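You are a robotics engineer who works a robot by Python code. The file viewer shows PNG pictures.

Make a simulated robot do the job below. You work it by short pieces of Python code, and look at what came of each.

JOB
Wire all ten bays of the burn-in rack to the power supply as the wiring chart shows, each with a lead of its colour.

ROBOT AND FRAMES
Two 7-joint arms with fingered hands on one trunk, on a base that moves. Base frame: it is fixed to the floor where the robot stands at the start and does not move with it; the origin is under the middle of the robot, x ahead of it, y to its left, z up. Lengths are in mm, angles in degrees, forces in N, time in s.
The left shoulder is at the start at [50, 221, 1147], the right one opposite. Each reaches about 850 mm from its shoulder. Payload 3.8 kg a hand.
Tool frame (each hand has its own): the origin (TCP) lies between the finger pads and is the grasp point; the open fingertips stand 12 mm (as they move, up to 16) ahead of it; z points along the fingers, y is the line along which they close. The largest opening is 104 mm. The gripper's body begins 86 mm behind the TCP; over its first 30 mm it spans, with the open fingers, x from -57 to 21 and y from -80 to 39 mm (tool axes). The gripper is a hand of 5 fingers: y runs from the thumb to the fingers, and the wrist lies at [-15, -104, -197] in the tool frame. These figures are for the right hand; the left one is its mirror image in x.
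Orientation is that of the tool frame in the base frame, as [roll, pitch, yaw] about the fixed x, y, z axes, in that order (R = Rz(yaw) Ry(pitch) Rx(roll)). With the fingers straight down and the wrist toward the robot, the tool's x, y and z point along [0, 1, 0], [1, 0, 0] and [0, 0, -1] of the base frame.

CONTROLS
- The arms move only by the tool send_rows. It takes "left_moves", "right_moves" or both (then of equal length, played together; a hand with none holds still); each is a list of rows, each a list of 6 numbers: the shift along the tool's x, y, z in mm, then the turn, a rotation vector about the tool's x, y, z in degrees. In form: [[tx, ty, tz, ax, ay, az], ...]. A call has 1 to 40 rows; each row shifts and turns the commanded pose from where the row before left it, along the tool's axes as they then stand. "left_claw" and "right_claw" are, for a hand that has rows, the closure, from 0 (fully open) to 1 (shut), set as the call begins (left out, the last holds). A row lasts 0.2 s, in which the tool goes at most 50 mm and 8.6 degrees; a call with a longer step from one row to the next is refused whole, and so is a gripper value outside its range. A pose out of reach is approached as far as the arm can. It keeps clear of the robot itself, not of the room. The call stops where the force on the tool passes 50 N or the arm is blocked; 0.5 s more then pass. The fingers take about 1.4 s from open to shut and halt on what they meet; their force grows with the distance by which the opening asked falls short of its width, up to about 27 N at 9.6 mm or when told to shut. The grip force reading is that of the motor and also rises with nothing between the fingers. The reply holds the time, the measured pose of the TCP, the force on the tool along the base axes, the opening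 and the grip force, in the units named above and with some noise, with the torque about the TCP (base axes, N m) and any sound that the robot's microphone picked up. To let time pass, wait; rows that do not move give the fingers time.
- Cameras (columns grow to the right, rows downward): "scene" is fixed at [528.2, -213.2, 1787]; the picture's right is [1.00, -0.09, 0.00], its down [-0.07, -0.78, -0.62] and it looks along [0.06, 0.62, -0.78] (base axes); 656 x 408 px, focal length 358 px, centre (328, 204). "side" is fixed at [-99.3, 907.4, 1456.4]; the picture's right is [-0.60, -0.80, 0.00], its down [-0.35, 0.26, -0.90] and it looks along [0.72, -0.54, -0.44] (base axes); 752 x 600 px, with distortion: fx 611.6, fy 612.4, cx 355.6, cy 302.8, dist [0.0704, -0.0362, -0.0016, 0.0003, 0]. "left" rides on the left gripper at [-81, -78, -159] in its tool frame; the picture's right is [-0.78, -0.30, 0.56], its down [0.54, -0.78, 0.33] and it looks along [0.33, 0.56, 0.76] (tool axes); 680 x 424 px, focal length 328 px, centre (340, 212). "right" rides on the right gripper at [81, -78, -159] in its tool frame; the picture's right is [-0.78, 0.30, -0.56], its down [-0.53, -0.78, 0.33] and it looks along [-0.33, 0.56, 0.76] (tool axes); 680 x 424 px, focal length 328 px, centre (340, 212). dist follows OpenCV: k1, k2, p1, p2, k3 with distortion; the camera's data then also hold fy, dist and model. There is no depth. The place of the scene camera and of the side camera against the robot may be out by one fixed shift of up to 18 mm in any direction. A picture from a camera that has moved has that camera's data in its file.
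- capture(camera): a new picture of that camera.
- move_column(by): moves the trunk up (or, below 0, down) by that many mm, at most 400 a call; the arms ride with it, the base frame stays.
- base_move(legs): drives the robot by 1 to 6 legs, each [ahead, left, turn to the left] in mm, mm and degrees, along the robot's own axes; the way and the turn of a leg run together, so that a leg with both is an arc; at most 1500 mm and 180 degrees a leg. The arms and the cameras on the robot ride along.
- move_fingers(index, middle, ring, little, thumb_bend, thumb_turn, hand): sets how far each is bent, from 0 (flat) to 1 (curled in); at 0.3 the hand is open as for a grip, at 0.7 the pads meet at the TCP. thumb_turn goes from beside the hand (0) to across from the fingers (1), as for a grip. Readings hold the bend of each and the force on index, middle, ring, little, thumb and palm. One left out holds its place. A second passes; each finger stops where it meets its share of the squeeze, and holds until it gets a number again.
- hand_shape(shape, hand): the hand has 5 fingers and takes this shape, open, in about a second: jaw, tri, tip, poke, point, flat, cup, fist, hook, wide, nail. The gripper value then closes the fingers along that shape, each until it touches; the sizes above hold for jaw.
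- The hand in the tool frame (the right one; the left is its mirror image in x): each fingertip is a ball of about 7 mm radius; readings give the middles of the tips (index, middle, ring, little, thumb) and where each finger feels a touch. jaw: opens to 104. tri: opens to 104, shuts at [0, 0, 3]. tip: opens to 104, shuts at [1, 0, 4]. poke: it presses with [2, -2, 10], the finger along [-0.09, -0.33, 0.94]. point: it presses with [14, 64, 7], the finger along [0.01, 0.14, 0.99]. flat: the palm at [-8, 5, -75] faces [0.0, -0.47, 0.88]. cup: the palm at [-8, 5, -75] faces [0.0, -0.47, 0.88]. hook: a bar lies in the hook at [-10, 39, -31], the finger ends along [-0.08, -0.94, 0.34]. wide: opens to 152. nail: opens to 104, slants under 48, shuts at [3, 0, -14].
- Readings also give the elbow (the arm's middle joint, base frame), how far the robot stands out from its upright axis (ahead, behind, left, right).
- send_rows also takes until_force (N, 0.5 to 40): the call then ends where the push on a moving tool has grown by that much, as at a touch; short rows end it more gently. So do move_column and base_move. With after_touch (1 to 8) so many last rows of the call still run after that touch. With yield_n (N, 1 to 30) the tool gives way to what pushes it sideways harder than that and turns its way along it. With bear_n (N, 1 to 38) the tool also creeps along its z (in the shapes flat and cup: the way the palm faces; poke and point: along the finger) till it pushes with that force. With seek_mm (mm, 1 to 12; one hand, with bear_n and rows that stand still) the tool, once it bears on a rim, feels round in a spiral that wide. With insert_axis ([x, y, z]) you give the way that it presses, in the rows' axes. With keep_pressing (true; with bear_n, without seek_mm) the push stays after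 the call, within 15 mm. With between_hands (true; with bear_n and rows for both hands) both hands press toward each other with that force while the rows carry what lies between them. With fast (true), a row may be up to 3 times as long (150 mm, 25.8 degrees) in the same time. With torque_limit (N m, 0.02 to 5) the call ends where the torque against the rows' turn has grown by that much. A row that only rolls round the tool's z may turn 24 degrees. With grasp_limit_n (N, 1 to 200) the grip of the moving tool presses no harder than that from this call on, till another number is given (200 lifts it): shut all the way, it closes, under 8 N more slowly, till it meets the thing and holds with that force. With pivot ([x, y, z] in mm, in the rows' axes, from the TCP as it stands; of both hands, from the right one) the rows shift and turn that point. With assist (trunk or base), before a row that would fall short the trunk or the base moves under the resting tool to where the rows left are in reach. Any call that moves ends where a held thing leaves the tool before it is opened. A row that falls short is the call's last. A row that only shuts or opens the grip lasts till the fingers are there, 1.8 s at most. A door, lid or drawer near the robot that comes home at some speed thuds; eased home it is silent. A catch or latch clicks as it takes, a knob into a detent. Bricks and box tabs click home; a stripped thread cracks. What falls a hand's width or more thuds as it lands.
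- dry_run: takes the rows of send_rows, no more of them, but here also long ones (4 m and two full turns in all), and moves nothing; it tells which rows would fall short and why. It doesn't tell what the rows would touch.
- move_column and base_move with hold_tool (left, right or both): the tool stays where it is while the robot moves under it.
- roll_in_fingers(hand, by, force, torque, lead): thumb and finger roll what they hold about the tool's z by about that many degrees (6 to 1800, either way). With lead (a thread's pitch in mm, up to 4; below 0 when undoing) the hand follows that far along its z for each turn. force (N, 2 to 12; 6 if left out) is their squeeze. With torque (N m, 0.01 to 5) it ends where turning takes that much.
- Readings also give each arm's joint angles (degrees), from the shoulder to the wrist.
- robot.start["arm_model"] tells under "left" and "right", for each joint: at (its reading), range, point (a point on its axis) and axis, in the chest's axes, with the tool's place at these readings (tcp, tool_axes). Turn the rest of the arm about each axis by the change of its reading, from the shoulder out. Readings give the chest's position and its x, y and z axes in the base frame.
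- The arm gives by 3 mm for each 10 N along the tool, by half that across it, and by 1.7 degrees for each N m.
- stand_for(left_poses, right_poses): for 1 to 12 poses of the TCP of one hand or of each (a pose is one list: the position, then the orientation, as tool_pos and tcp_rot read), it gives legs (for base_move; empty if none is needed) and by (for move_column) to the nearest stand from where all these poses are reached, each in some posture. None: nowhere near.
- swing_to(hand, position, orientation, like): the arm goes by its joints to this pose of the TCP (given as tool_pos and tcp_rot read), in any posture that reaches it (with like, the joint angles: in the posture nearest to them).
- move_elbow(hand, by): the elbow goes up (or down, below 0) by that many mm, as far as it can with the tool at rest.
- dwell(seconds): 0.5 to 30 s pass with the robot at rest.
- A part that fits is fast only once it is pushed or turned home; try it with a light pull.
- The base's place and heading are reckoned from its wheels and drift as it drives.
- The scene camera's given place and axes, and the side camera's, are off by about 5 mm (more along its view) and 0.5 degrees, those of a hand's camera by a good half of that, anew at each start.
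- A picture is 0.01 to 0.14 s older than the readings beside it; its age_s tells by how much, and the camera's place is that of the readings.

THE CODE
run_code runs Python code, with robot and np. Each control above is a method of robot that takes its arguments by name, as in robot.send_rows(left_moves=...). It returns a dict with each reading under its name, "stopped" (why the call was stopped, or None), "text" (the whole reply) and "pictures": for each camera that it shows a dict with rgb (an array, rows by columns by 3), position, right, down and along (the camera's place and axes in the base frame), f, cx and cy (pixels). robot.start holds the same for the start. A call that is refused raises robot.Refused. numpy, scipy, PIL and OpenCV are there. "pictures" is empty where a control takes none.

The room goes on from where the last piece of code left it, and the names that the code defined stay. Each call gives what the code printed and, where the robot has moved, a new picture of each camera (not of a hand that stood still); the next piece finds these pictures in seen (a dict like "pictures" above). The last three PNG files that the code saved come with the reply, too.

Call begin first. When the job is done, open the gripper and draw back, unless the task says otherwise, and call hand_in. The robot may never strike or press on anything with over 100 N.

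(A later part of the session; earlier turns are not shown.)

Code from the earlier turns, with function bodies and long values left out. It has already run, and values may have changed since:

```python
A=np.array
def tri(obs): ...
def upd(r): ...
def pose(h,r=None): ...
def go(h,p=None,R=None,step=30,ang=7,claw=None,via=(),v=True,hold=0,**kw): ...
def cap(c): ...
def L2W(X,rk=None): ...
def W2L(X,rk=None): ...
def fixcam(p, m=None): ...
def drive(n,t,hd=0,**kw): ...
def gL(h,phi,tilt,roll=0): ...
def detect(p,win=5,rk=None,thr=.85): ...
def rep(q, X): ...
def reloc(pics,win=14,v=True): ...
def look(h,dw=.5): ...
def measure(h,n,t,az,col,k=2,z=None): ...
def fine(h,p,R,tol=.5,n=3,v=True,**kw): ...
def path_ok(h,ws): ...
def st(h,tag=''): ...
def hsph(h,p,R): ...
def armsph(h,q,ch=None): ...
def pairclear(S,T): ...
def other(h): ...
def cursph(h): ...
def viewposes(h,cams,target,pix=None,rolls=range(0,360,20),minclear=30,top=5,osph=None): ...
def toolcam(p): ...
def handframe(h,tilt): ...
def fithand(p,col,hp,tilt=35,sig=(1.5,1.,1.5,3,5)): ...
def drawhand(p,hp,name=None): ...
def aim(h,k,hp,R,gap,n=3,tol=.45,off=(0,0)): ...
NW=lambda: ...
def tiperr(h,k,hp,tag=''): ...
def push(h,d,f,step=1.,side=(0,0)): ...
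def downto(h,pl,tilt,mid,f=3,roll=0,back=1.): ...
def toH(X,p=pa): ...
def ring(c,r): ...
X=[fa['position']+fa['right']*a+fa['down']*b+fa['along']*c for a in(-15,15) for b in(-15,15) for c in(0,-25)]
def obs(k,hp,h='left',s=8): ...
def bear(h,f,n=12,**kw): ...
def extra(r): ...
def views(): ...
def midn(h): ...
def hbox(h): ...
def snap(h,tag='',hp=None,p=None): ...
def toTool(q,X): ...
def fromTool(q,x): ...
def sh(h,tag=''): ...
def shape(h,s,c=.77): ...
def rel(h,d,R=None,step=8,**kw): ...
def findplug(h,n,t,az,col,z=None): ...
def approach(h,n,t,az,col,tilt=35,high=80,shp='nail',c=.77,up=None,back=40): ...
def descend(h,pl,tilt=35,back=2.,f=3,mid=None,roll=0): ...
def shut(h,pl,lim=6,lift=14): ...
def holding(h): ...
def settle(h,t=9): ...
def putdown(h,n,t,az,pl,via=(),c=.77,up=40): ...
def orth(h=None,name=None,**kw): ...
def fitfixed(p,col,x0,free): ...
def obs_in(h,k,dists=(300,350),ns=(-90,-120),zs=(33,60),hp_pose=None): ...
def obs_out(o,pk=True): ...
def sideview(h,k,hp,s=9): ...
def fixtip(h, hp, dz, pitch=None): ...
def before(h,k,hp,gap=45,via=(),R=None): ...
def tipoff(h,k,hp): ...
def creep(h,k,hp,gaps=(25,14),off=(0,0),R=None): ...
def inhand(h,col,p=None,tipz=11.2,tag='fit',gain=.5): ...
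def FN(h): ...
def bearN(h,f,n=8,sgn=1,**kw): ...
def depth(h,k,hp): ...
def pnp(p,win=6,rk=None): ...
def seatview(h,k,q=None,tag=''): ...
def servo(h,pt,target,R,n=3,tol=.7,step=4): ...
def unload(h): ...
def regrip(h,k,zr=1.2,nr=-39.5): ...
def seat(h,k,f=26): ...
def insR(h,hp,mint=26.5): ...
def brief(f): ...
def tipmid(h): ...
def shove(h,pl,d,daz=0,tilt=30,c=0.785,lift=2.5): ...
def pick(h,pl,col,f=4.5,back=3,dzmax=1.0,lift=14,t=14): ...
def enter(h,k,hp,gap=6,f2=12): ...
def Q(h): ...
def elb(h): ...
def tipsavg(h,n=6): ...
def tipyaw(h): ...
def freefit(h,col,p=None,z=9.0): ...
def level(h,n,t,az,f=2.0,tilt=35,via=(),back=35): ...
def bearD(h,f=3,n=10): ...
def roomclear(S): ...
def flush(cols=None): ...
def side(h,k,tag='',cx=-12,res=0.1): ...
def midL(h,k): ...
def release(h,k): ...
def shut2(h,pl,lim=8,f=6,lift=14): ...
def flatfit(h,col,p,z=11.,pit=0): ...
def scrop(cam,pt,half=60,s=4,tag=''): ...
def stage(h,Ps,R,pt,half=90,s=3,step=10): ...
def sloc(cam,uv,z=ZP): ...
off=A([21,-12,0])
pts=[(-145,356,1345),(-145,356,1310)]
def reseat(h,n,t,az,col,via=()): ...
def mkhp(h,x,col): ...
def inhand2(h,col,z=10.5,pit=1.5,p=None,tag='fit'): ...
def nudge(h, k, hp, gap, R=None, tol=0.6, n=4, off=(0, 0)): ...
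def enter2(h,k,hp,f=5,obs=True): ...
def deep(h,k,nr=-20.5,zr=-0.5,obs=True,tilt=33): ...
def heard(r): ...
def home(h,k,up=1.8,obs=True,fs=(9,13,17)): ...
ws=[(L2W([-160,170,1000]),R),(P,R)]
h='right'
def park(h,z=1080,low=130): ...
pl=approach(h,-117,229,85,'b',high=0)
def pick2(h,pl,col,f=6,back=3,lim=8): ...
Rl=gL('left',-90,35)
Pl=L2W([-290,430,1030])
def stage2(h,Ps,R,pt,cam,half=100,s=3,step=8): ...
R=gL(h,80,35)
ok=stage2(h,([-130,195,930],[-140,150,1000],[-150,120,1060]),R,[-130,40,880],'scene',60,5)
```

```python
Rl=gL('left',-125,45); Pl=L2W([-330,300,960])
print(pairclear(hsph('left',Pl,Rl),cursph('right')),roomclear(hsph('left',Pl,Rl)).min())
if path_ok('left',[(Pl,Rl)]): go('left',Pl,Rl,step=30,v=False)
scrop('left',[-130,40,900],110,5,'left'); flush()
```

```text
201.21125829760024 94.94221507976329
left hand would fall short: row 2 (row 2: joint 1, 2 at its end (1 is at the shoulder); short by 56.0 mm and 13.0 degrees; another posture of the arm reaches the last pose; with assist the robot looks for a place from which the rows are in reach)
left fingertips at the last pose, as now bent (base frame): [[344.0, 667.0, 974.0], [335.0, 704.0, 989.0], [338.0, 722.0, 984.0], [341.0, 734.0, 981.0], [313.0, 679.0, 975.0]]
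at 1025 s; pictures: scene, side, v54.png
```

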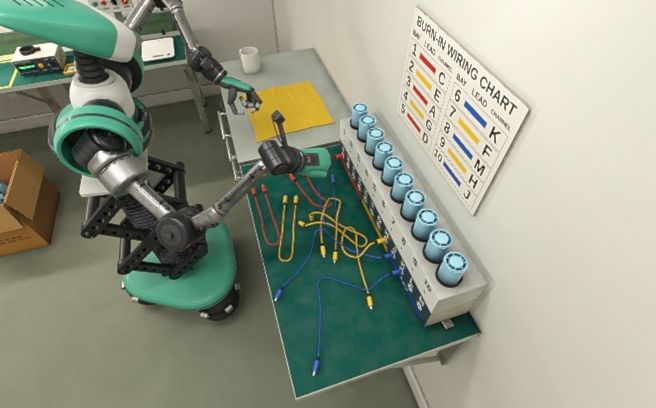

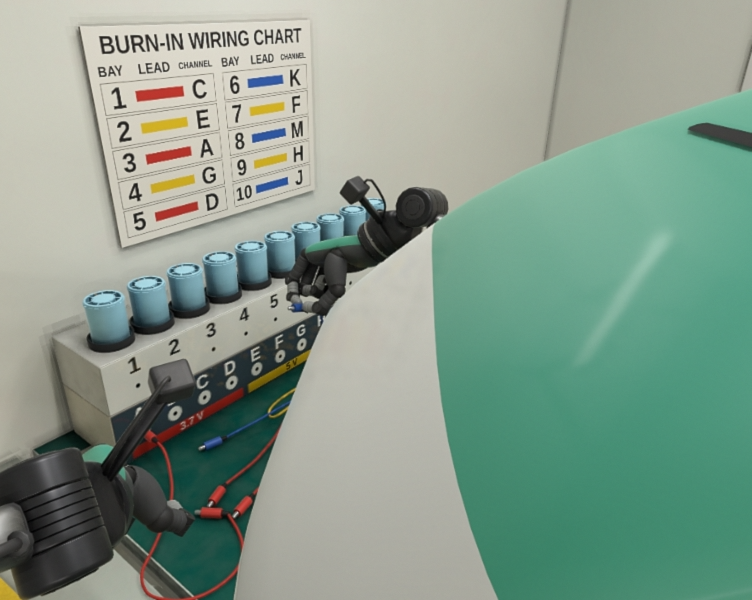

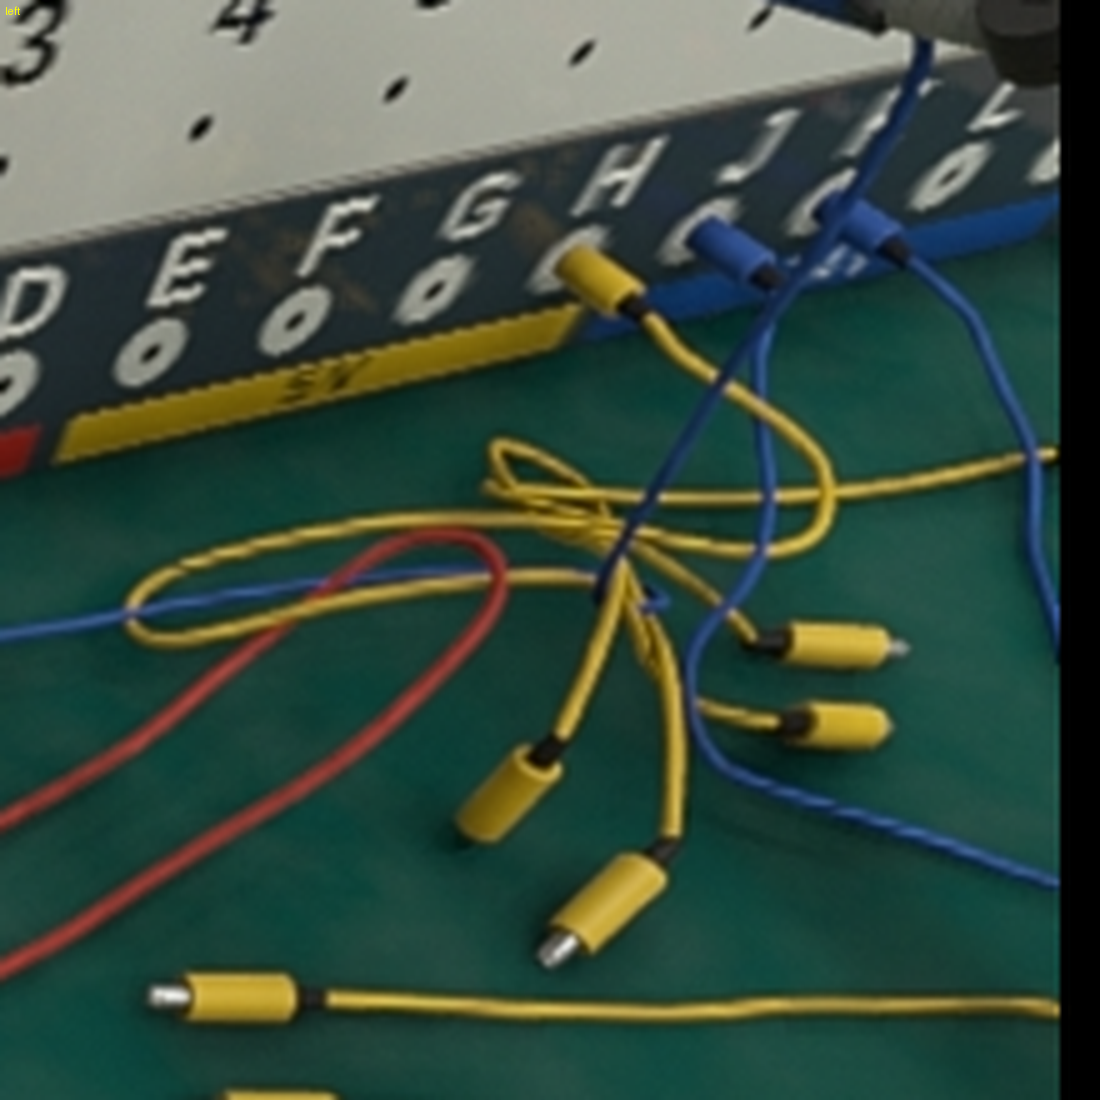

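```python
ok=stage2(h,([-150,130,1095],[-150,140,1130],[-150,150,1165]),R,[-130,60,900],'left',100,3)
print(ok,Q(h),elb(h)); flush()
```

```text
[-150.2  131.7 1095.5] F [ 0.1 -1.1 -0.8] w 4.3 g 5.3 I6.8:[1.4, 2.3, -10.4] T6.0:[4.1, -8.3, -10.9] 
 [-150.   137.6 1129.8] F [ 0.1 -0.9 -1.5] w 4.3 g 4.6 I6.9:[2.3, 3.4, -10.4] T6.2:[2.8, -7.9, -10.9] 
 [-149.7  151.5 1163.9] F [-1.1 -0.2 -0.6] w 3.4 g 11.1 I10.6:[1.5, 3.2, -8.7] T9.9:[3.9, -8.5, -10.8] 
True [ 68.  44.  -7.  88.  65. -96.  36.] [-487.   50. 1068.]
at 1031 s; pictures: scene, right, side, v55.png
```

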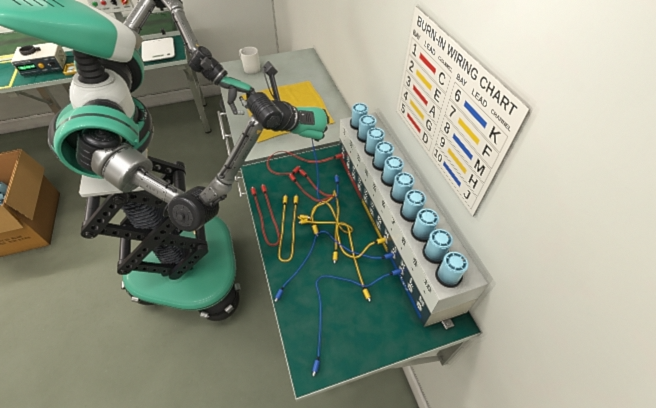

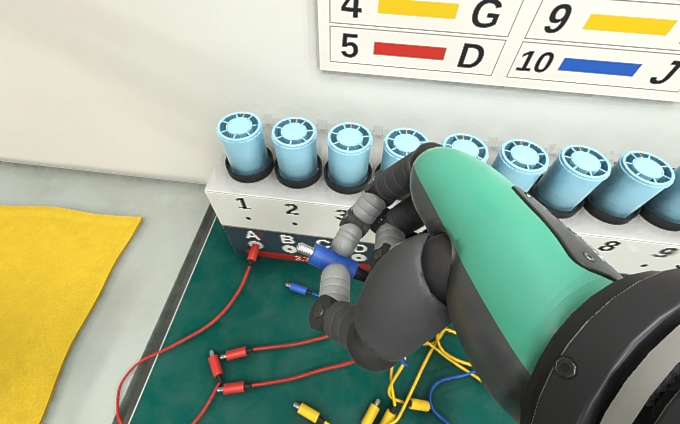

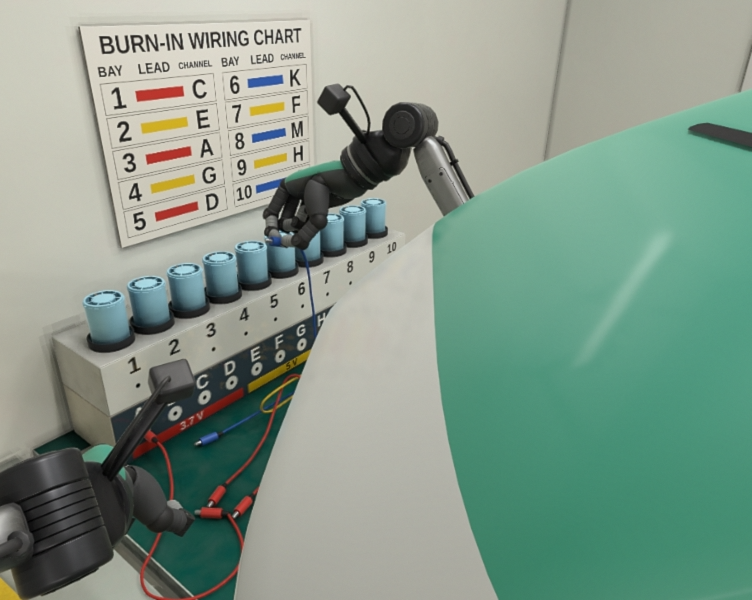

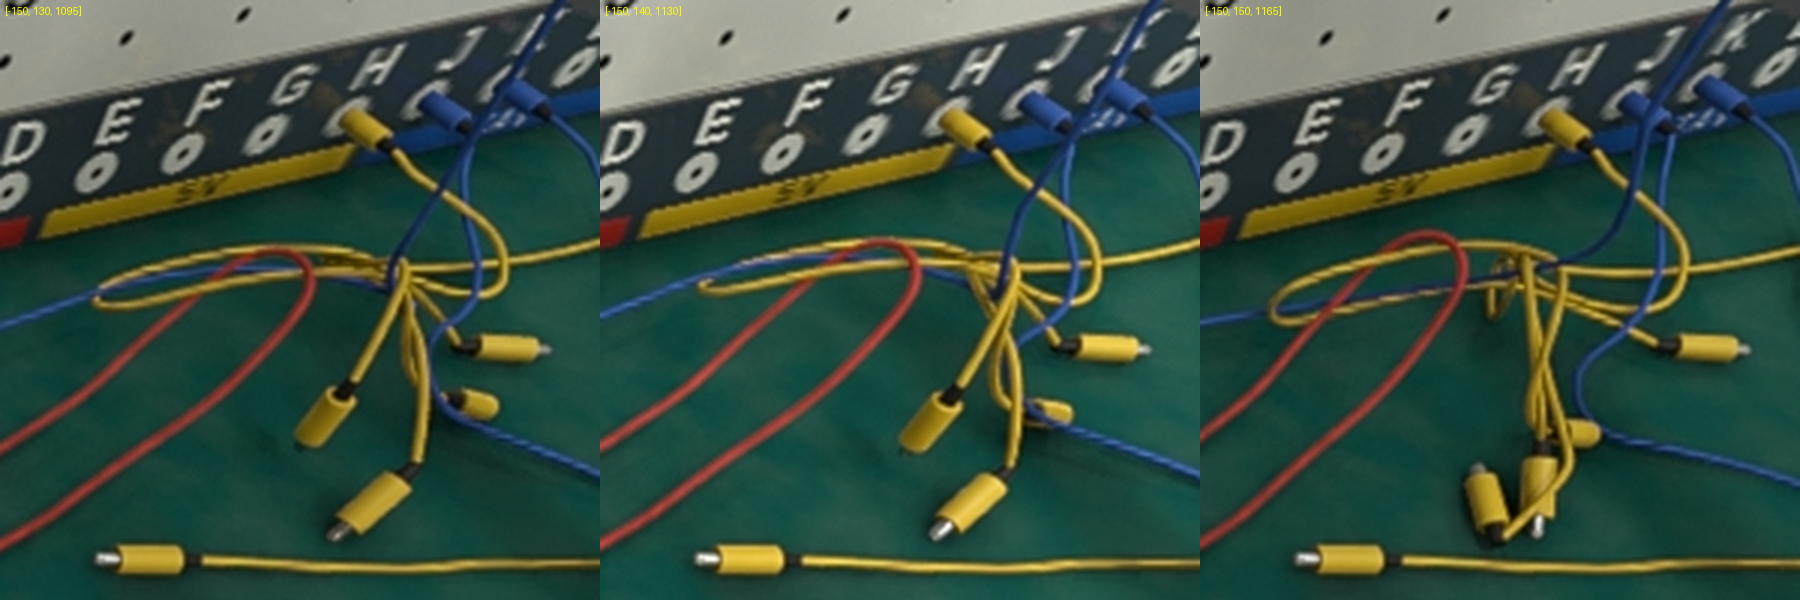

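```python
R=gL(h,70,35)
ok=stage2(h,([-155,60,1185],[-160,-20,1215],[-165,-80,1245]),R,[-130,60,900],'left',100,3)
print(ok,Q(h),elb(h)); flush()
```

```text
[-154.5   58.6 1183.9] F [-0.6 -1.2  0.2] w 3.6 g 4.6 I5.1:[3.0, 2.4, -10.2] T4.9:[2.9, -7.0, -11.1] 
 [-159.4  -18.2 1216.7] F [-0.1  0.   0.2] w 3.6 g 4.9 I5.0:[3.2, 2.2, -11.2] T4.9:[3.4, -7.7, -12.2] 
 [-166.4  -82.  1245.2] F [-0.   0.3 -0.3] w 3.6 g 4.5 I5.0:[2.7, 2.6, -11.2] T5.1:[2.6, -8.5, -11.1] 
True [110.  49. -17.  32.  52. -97.   5.] [-500.   35. 1215.]
at 1041 s; pictures: scene, right, side, v56.png
```

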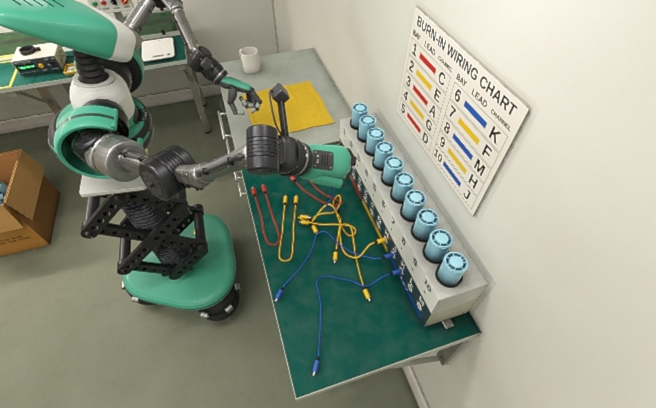

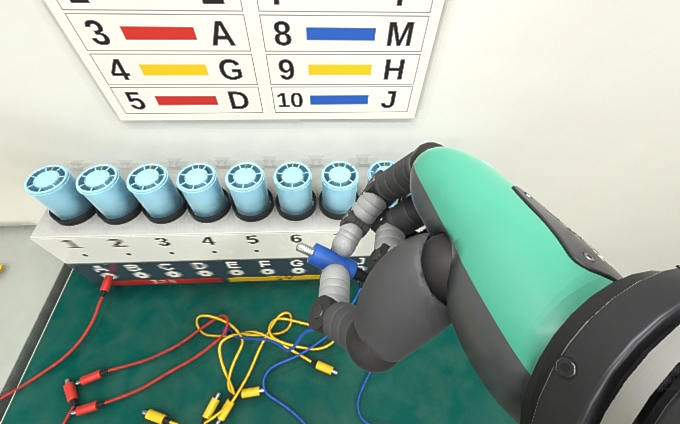

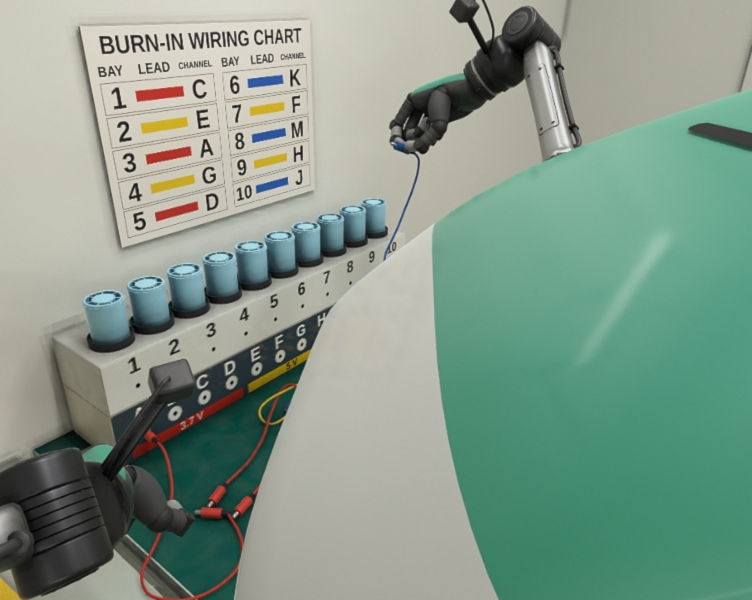

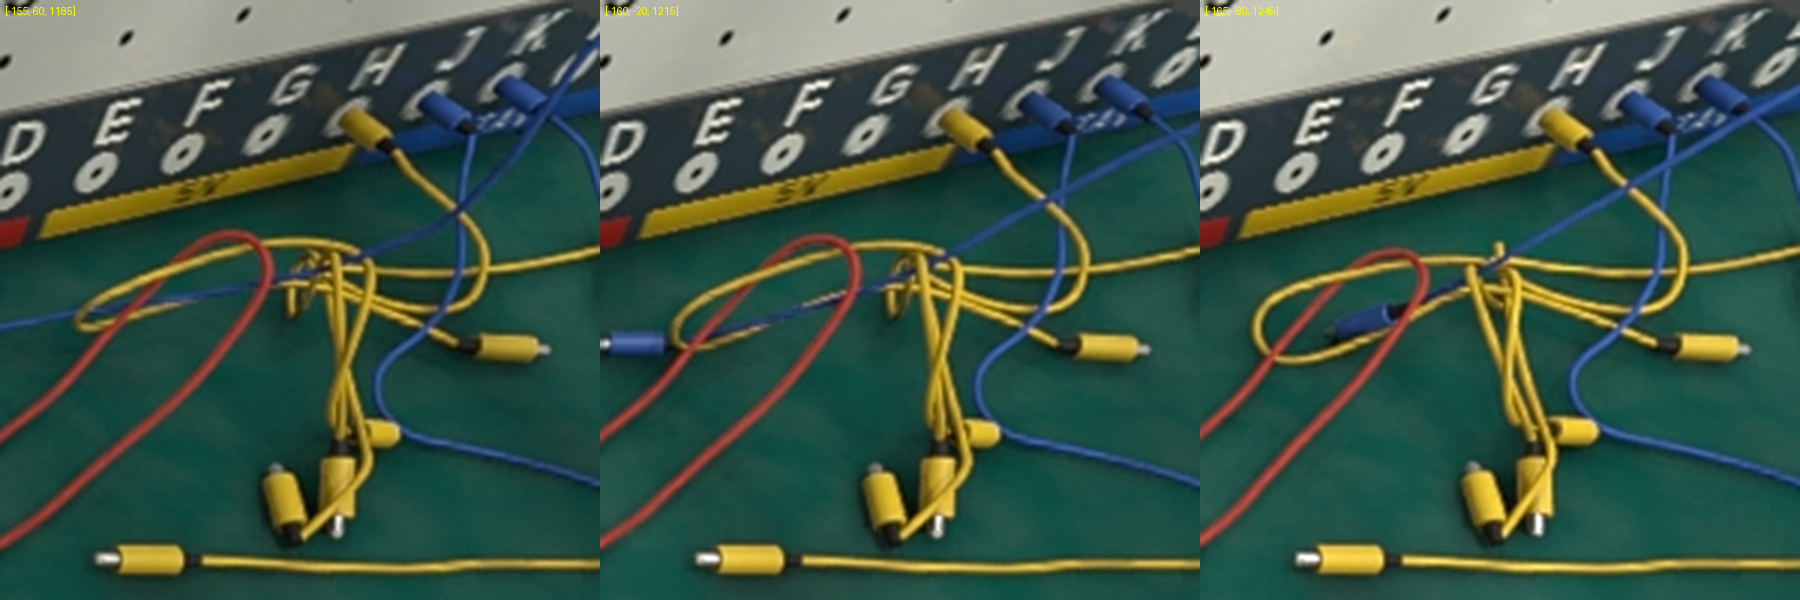

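```python
r=drive(-730,330,hold_tool='both'); sh(h); print(Q(h),Q('left'))
ok=stage2(h,([-165,-115,1265],[-165,-150,1290],[-170,-170,1330]),R,[-130,60,900],'left',100,3,step=6)
print(ok,Q(h),elb(h)); flush()
```

```text
base [-727.42  329.56   -0.3 ] None
 [-165.   -75.5 1246.3] F [ 0.6  0.  -0.1] w 3.8 g 5.7 I5.0:[3.4, 3.4, -11.8] T5.0:[3.9, -7.5, -10.8] 
[  84.   49.   -9.   77.   62. -103.   36.] [-27. 109.  40. 137.  76. -37.  85.]
 [-163.4 -114.6 1264.6] F [ 1.   0.6 -0.3] w 3.7 g 5.4 I4.8:[3.7, 2.4, -11.5] T4.9:[2.5, -8.2, -10.6] 
 [-165.  -150.6 1289.2] F [-0.7  0.7 -0.8] w 3.4 g 4.9 I4.7:[2.9, 2.6, -11.0] T4.9:[1.8, -8.1, -11.0] 
 [-171.2 -170.6 1329.7] F [ 0.1  0.6 -0.7] w 3.4 g 4.6 I5.2:[2.6, 2.8, -11.2] T5.3:[3.1, -8.0, -9.9] 
True [ 121.   44.  -21.   32.   49. -103.   13.] [-491.  -86. 1260.]
at 1054 s; pictures: scene, right, left, side, v57.png
```

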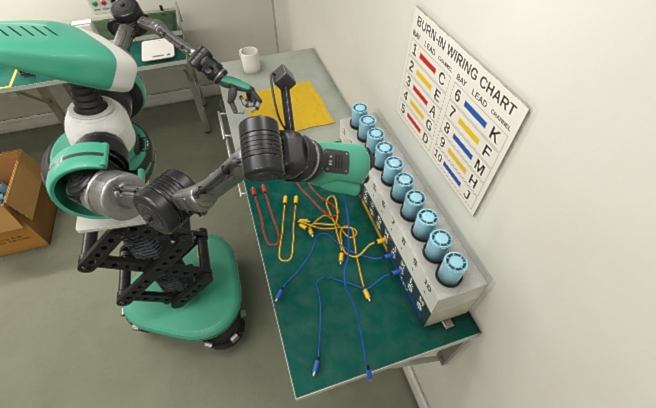

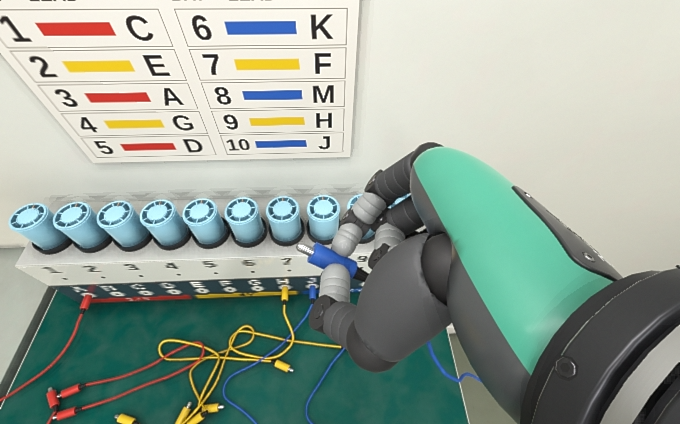

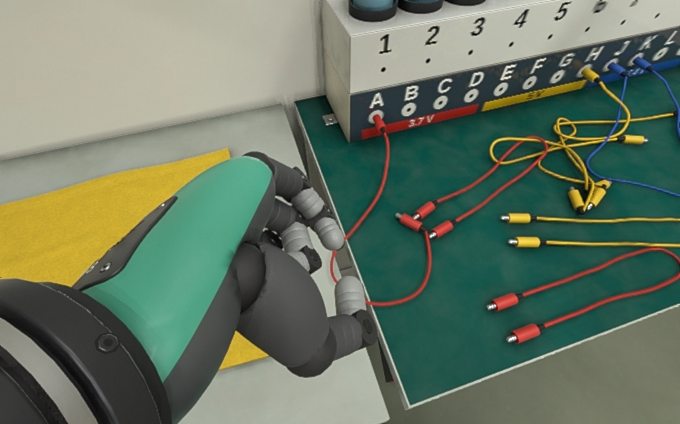

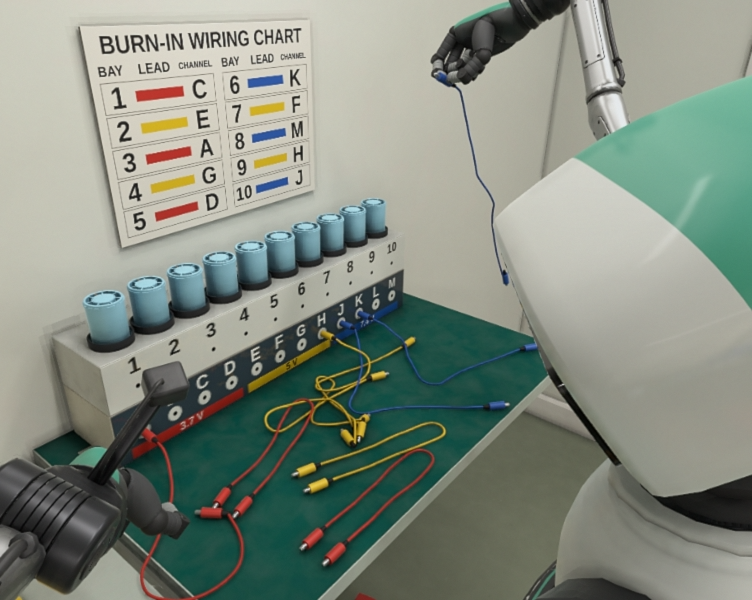

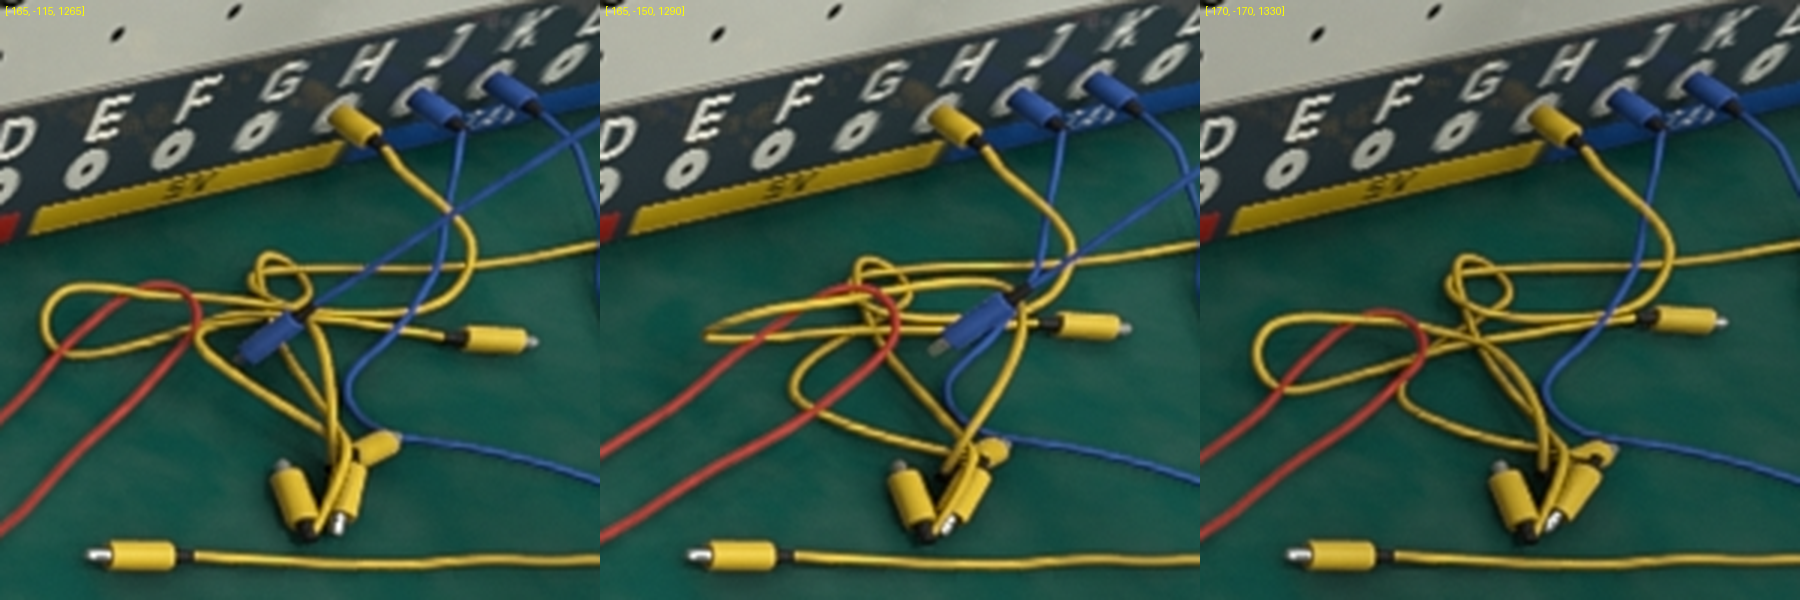

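```python
r=rel(h,[-20,20,25],R=gL(h,45,35),step=5,ang=2); sh(h)
park('left')
upd(robot.dwell(seconds=4))
r=drive(-730,120); extra(r); sh(h)
reloc([look('left'),look(h)])
upd(robot.dwell(seconds=4)); sh(h); print(Q(h))
for i in range(3):
    scrop('side',[-200,-370,930],70,4,'s%d'%i); upd(robot.dwell(seconds=0.5))
flush()
```

```text
[-190.9 -150.2 1356. ] F [-0.5  0.  -0.6] w 3.4 g 5.0 I5.1:[3.0, 3.5, -11.0] T5.2:[2.9, -6.5, -9.8] 
park left None [-6.9, 76.3, 40.0, 135.2, 81.6, -73.0, 64.3]
 q [  28.   44.   19.  135.   63. -104.   55.] [-579.  759.  966.]
base [-732.07  120.4    -0.3 ] None
 [-192.2 -362.5 1355.8] F [0.3 0.  0.7] w 3.4 g 5.0 I5.1:[2.3, 3.5, -10.2] T5.0:[3.4, -7.2, -10.3] 
reloc [24, 0] moved [1.74 5.13 0.39] res 0.03
 [-198.4 -363.2 1356.8] F [ 0.4 -0.  -0.6] w 3.3 g 5.0 I4.8:[2.7, 3.4, -10.6] T4.6:[3.1, -6.9, -10.1] 
[ 109.   48.  -20.   63.   42. -109.   45.]
at 1077 s; pictures: scene, right, left, side, v58.png
```

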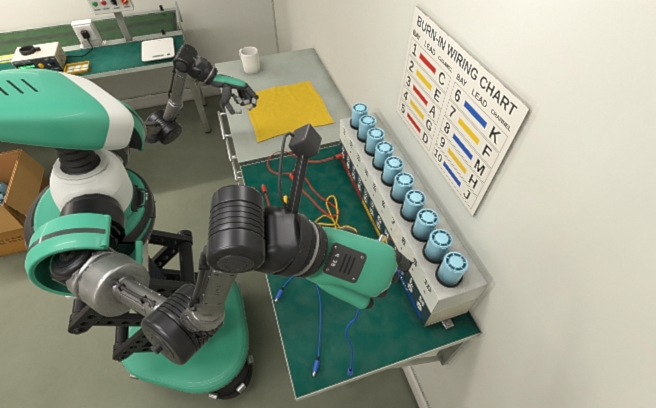

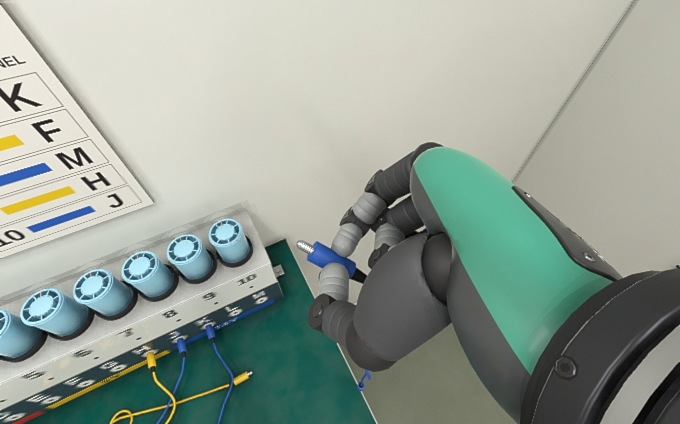

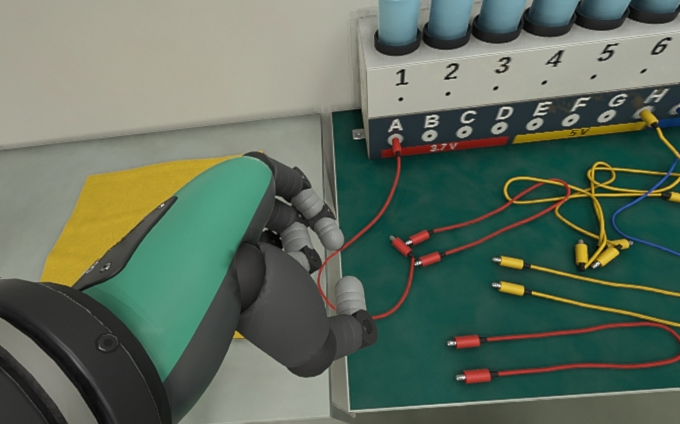

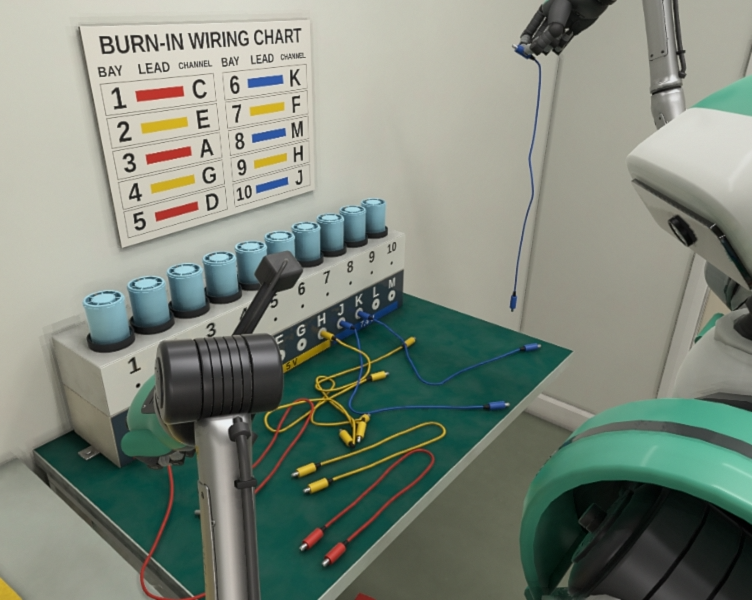

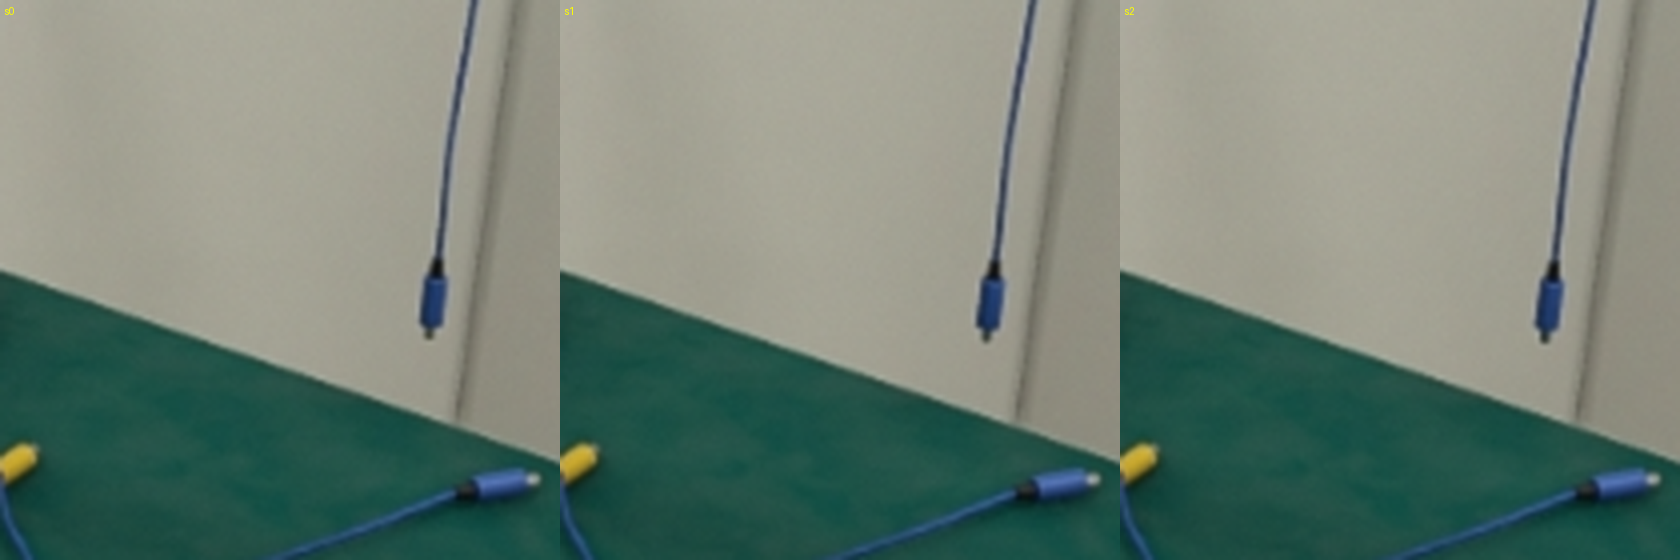

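```python
brief(tri)
ps,pc=fixcam(cap('side')),fixcam(cap('scene'))
X=tri([(ps,(513,311)),(pc,(350,377))]); X=X[0] if isinstance(X,tuple) else X
off=W2L(pose(h)[0])-W2L(X); print(W2L(X),off)
R=gL(h,35,35); o2=A([off[0],off[1],0]); z0=847+off[2]
pts=[(-140,-345,z0+25),(-140,-345,z0+2),(-158,-338,z0-18),(-190,-325,z0-48),(-240,-300,z0-110),(-250,-270,z0-160),(-215,-265,z0-230)]
ws=[(L2W(A(p)+o2),R) for p in pts]
if 420<off[2]<490 and path_ok(h,ws):
    go(h,*ws[0],step=5,ang=1,v=False); upd(robot.dwell(seconds=2))
    go(h,*ws[3],via=ws[1:3],step=6,v=False); scrop('side',[-200,-300,880],80,4,'down')
    r=go(h,*ws[-1],via=ws[4:-1],step=10,v=False,hold=2); extra(r); sh(h); scrop('side',[-200,-300,880],80,4,'laid')
    print(Q(h),elb(h))
flush()
```

```text
## tri (obs)
np .zeros (3, 3) (1) ->M; np .zeros 3 (1) ->b, obs; get_iter p uv swap B0 swap get_iter for_iter unpack_seq ->p, uv; ray p, uv (2) list_appen jump_backw end_for ; ->rs; ->p; ->uv; rs get_iter for_iter unpack_seq ->o, d; np .eye 3 (1) np .outer d, d (2) - ->Q, M; Q += ->M, b; Q, o @ += ->b; jump_backw end_for ; np .linalg .solve M, b (2) ->X; X A rs get_iter o d swap B0 swap get_iter for_iter unpack_seq ->o, d; np .linalg .norm np .cross X, o - d (2) (1) list_appen jump_backw end_for ; swap ->d; ->o; (1) B2 return_val swap ; swap ->uv; ->p; reraise swap ; swap ->d; ->o; reraise
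Traceback (most recent call last):
  File "code145", line 3, in <module>
    ps,pc=fixcam(cap('side')),fixcam(cap('scene'))
          ~~~~~~^^^^^^^^^^^^^
KeyError: 'side'
at 1077 s; pictures: none, as the robot has not moved
```

```python
ps,pc=cap('side'),cap('scene')
X,res=tri([(ps,(513,311)),(pc,(350,377))])
off=W2L(pose(h)[0])-W2L(X); print(W2L(X),res,off)
R=gL(h,35,35); o2=A([20,16,0]); z0=847+465
pts=[(-140,-340,z0+25),(-140,-340,z0+2),(-158,-333,z0-18),(-190,-322,z0-48),(-240,-300,z0-110),(-250,-270,z0-160),(-215,-265,z0-230)]
ws=[(L2W(A(p)+o2),R) for p in pts]
if 420<off[2]<500 and path_ok(h,ws):
    go(h,*ws[0],step=5,ang=1,v=False); upd(robot.dwell(seconds=2))
    go(h,*ws[3],via=ws[1:3],step=6,v=False); scrop('side',[-200,-300,880],80,4,'down')
    r=go(h,*ws[-1],via=ws[4:-1],step=10,v=False,hold=2); extra(r); sh(h); scrop('side',[-200,-300,880],80,4,'laid')
    print(Q(h),elb(h))
flush()
```

```text
[-254.77 -432.77  888.98] [2.29 2.29] [ 56.39  69.56 467.92]
 [-195.3 -249.4 1078.9] F [ 0.3 -0.4 -0.4] w 3.9 g 5.0 I5.6:[2.9, 3.4, -9.7] T5.7:[2.5, -8.0, -9.7] 
[ 38.  66.  -6. 120.  46. -88.  91.] [-604. -365. 1060.]
at 1092 s; pictures: scene, right, side, v59.png
```

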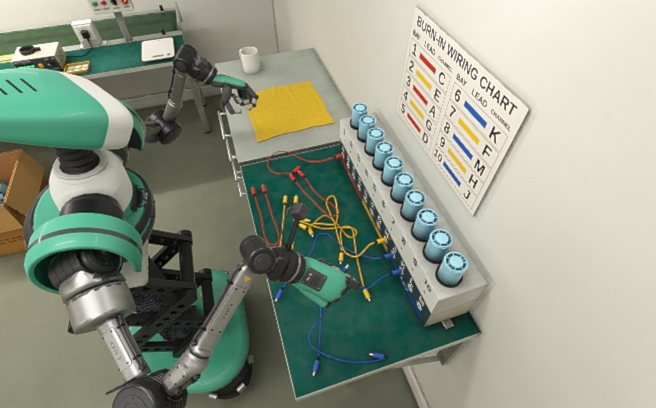

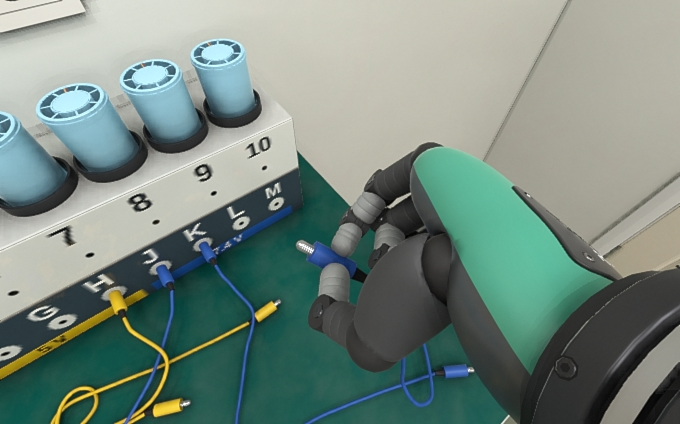

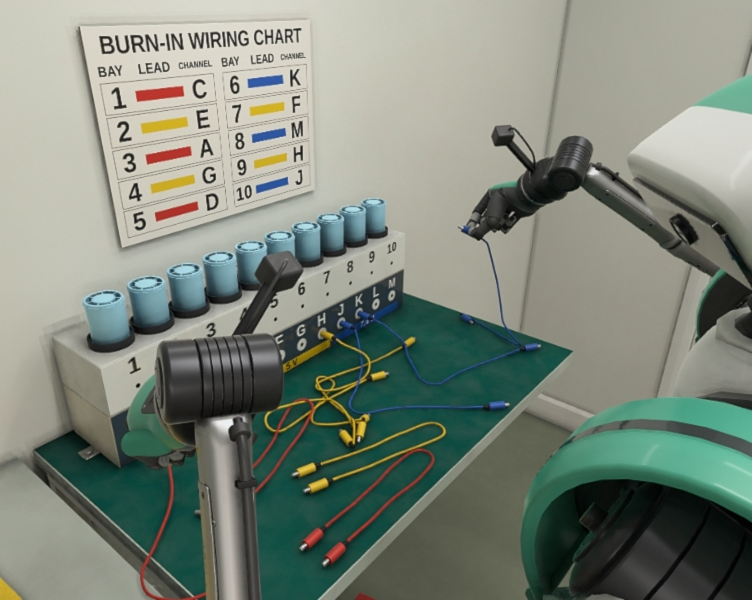

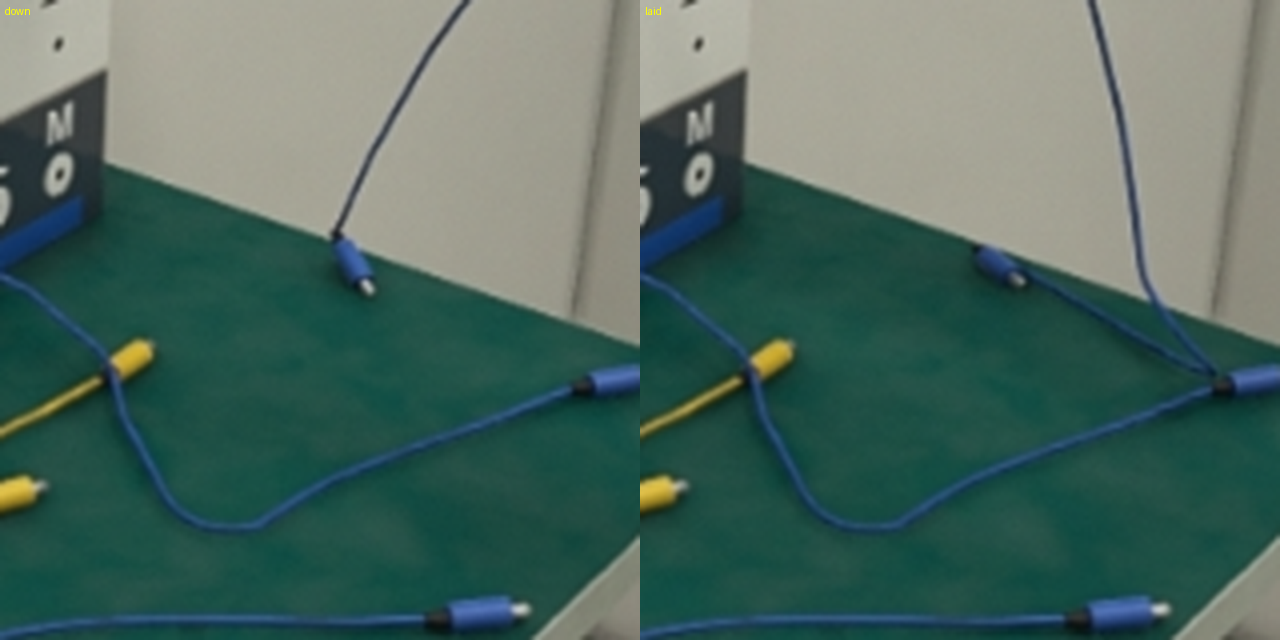

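```python
R=gL(h,55,35)
ok=stage2(h,([-260,-215,1150],[-310,-190,1195],[-340,-165,1200]),R,[-180,-330,880],'side',80,3,step=7)
print(ok,Q(h),elb(h)); flush()
```

```text
[-260.5 -215.  1150.7] F [ 0.   0.5 -1.2] w 3.8 g 5.4 I5.4:[2.9, 3.2, -10.1] T5.5:[2.1, -6.6, -10.6] 
 [-309.5 -189.5 1194.5] F [ 0.3 -0.7 -0.2] w 3.8 g 4.9 I5.5:[2.3, 2.9, -8.9] T5.4:[2.0, -7.7, -8.9] 
 [-339.6 -165.2 1200.8] F [ 0.5 -0.1 -0.3] w 3.8 g 5.4 I5.3:[2.4, 3.2, -9.9] T5.4:[3.1, -7.0, -8.6] 
True [  43.   75.   17.  134.   83. -100.   87.] [-626. -387. 1111.]
at 1100 s; pictures: scene, right, side, v60.png
```

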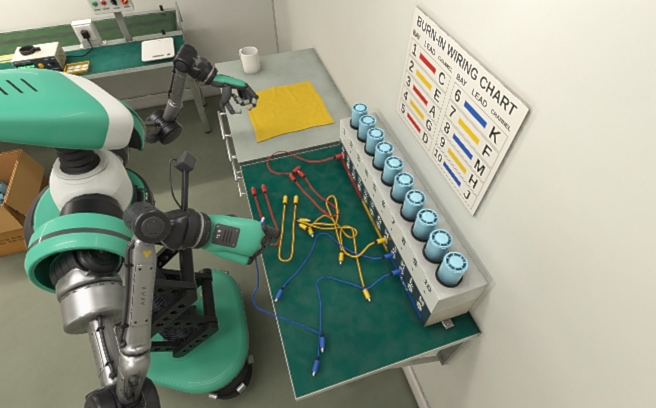

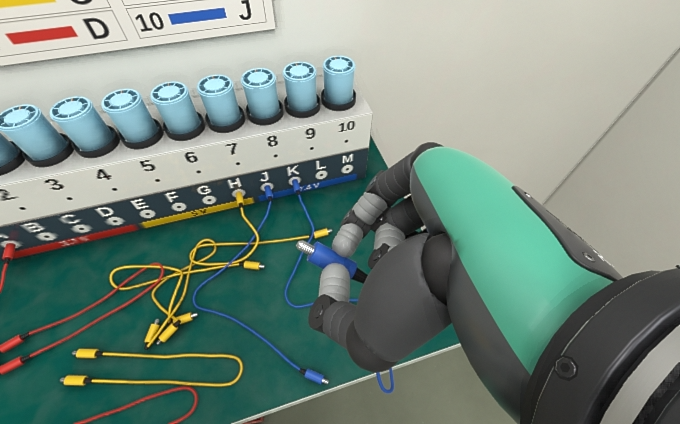

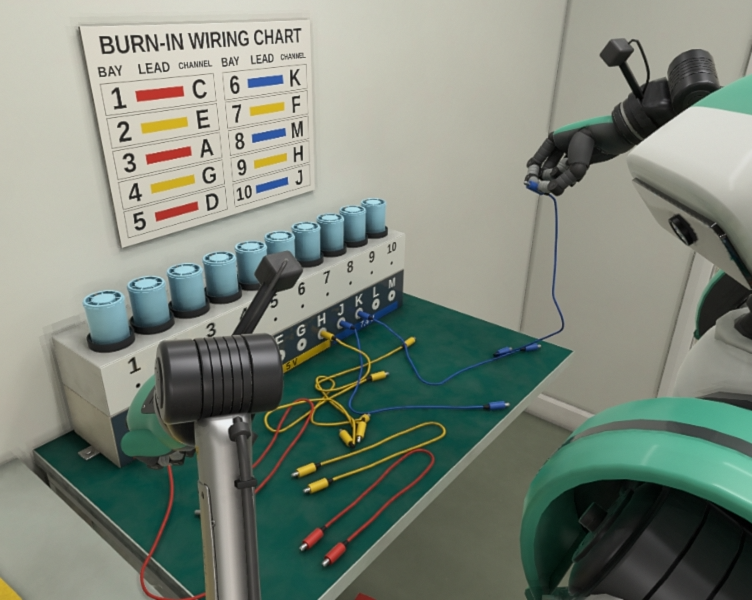

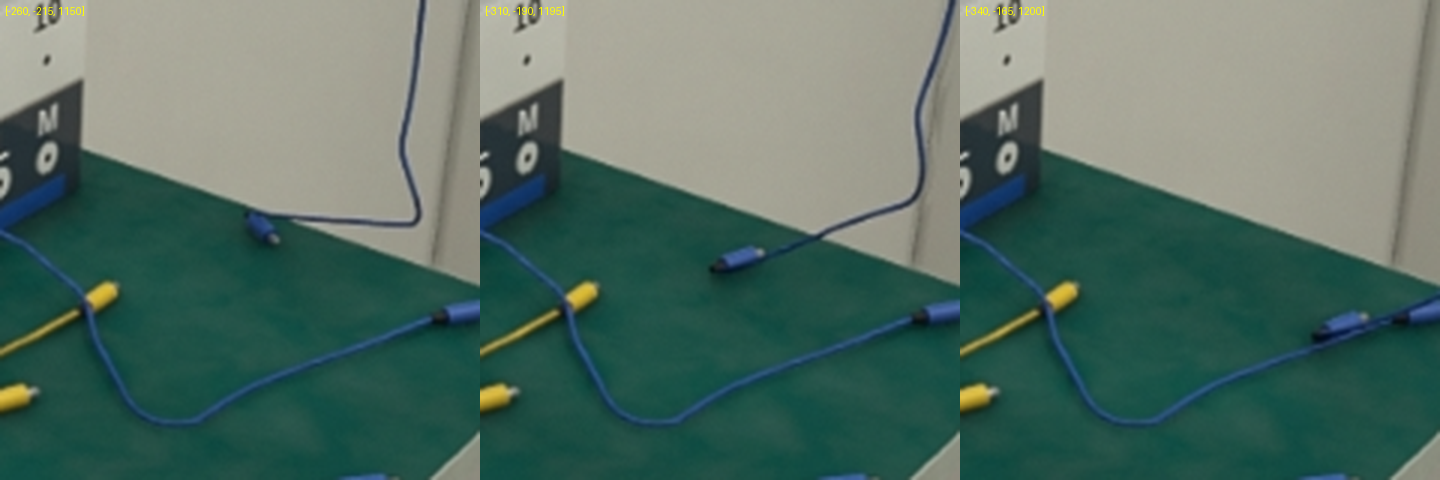

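```python
R=gL(h,35,35)
ok=stage2(h,([-230,-200,1150],[-150,-250,1070],[-100,-290,980]),R,[-200,-300,880],'side',90,3,step=9)
print(ok,Q(h),elb(h)); flush()
```

```text
[-231.2 -199.6 1150.1] F [ 0.8  0.3 -0.4] w 3.8 g 5.0 I5.4:[2.0, 3.3, -9.8] T5.5:[1.7, -7.3, -9.2] 
 [-147.5 -250.5 1069.2] F [ 0.2 -0.2  0.2] w 2.9 g 5.3 I4.8:[1.9, 2.8, -8.6] T4.8:[1.5, -8.7, -9.0] 
 [-101.6 -290.4  980.7] F [ 0.  -0.6 -0.6] w 2.9 g 4.6 I5.2:[1.2, 2.7, -8.5] T5.2:[0.4, -8.0, -7.9] 
True [ 49.  63. -30.  97.  41. -66.  89.] [-571. -360. 1056.]
at 1111 s; pictures: scene, right, side, v61.png
```

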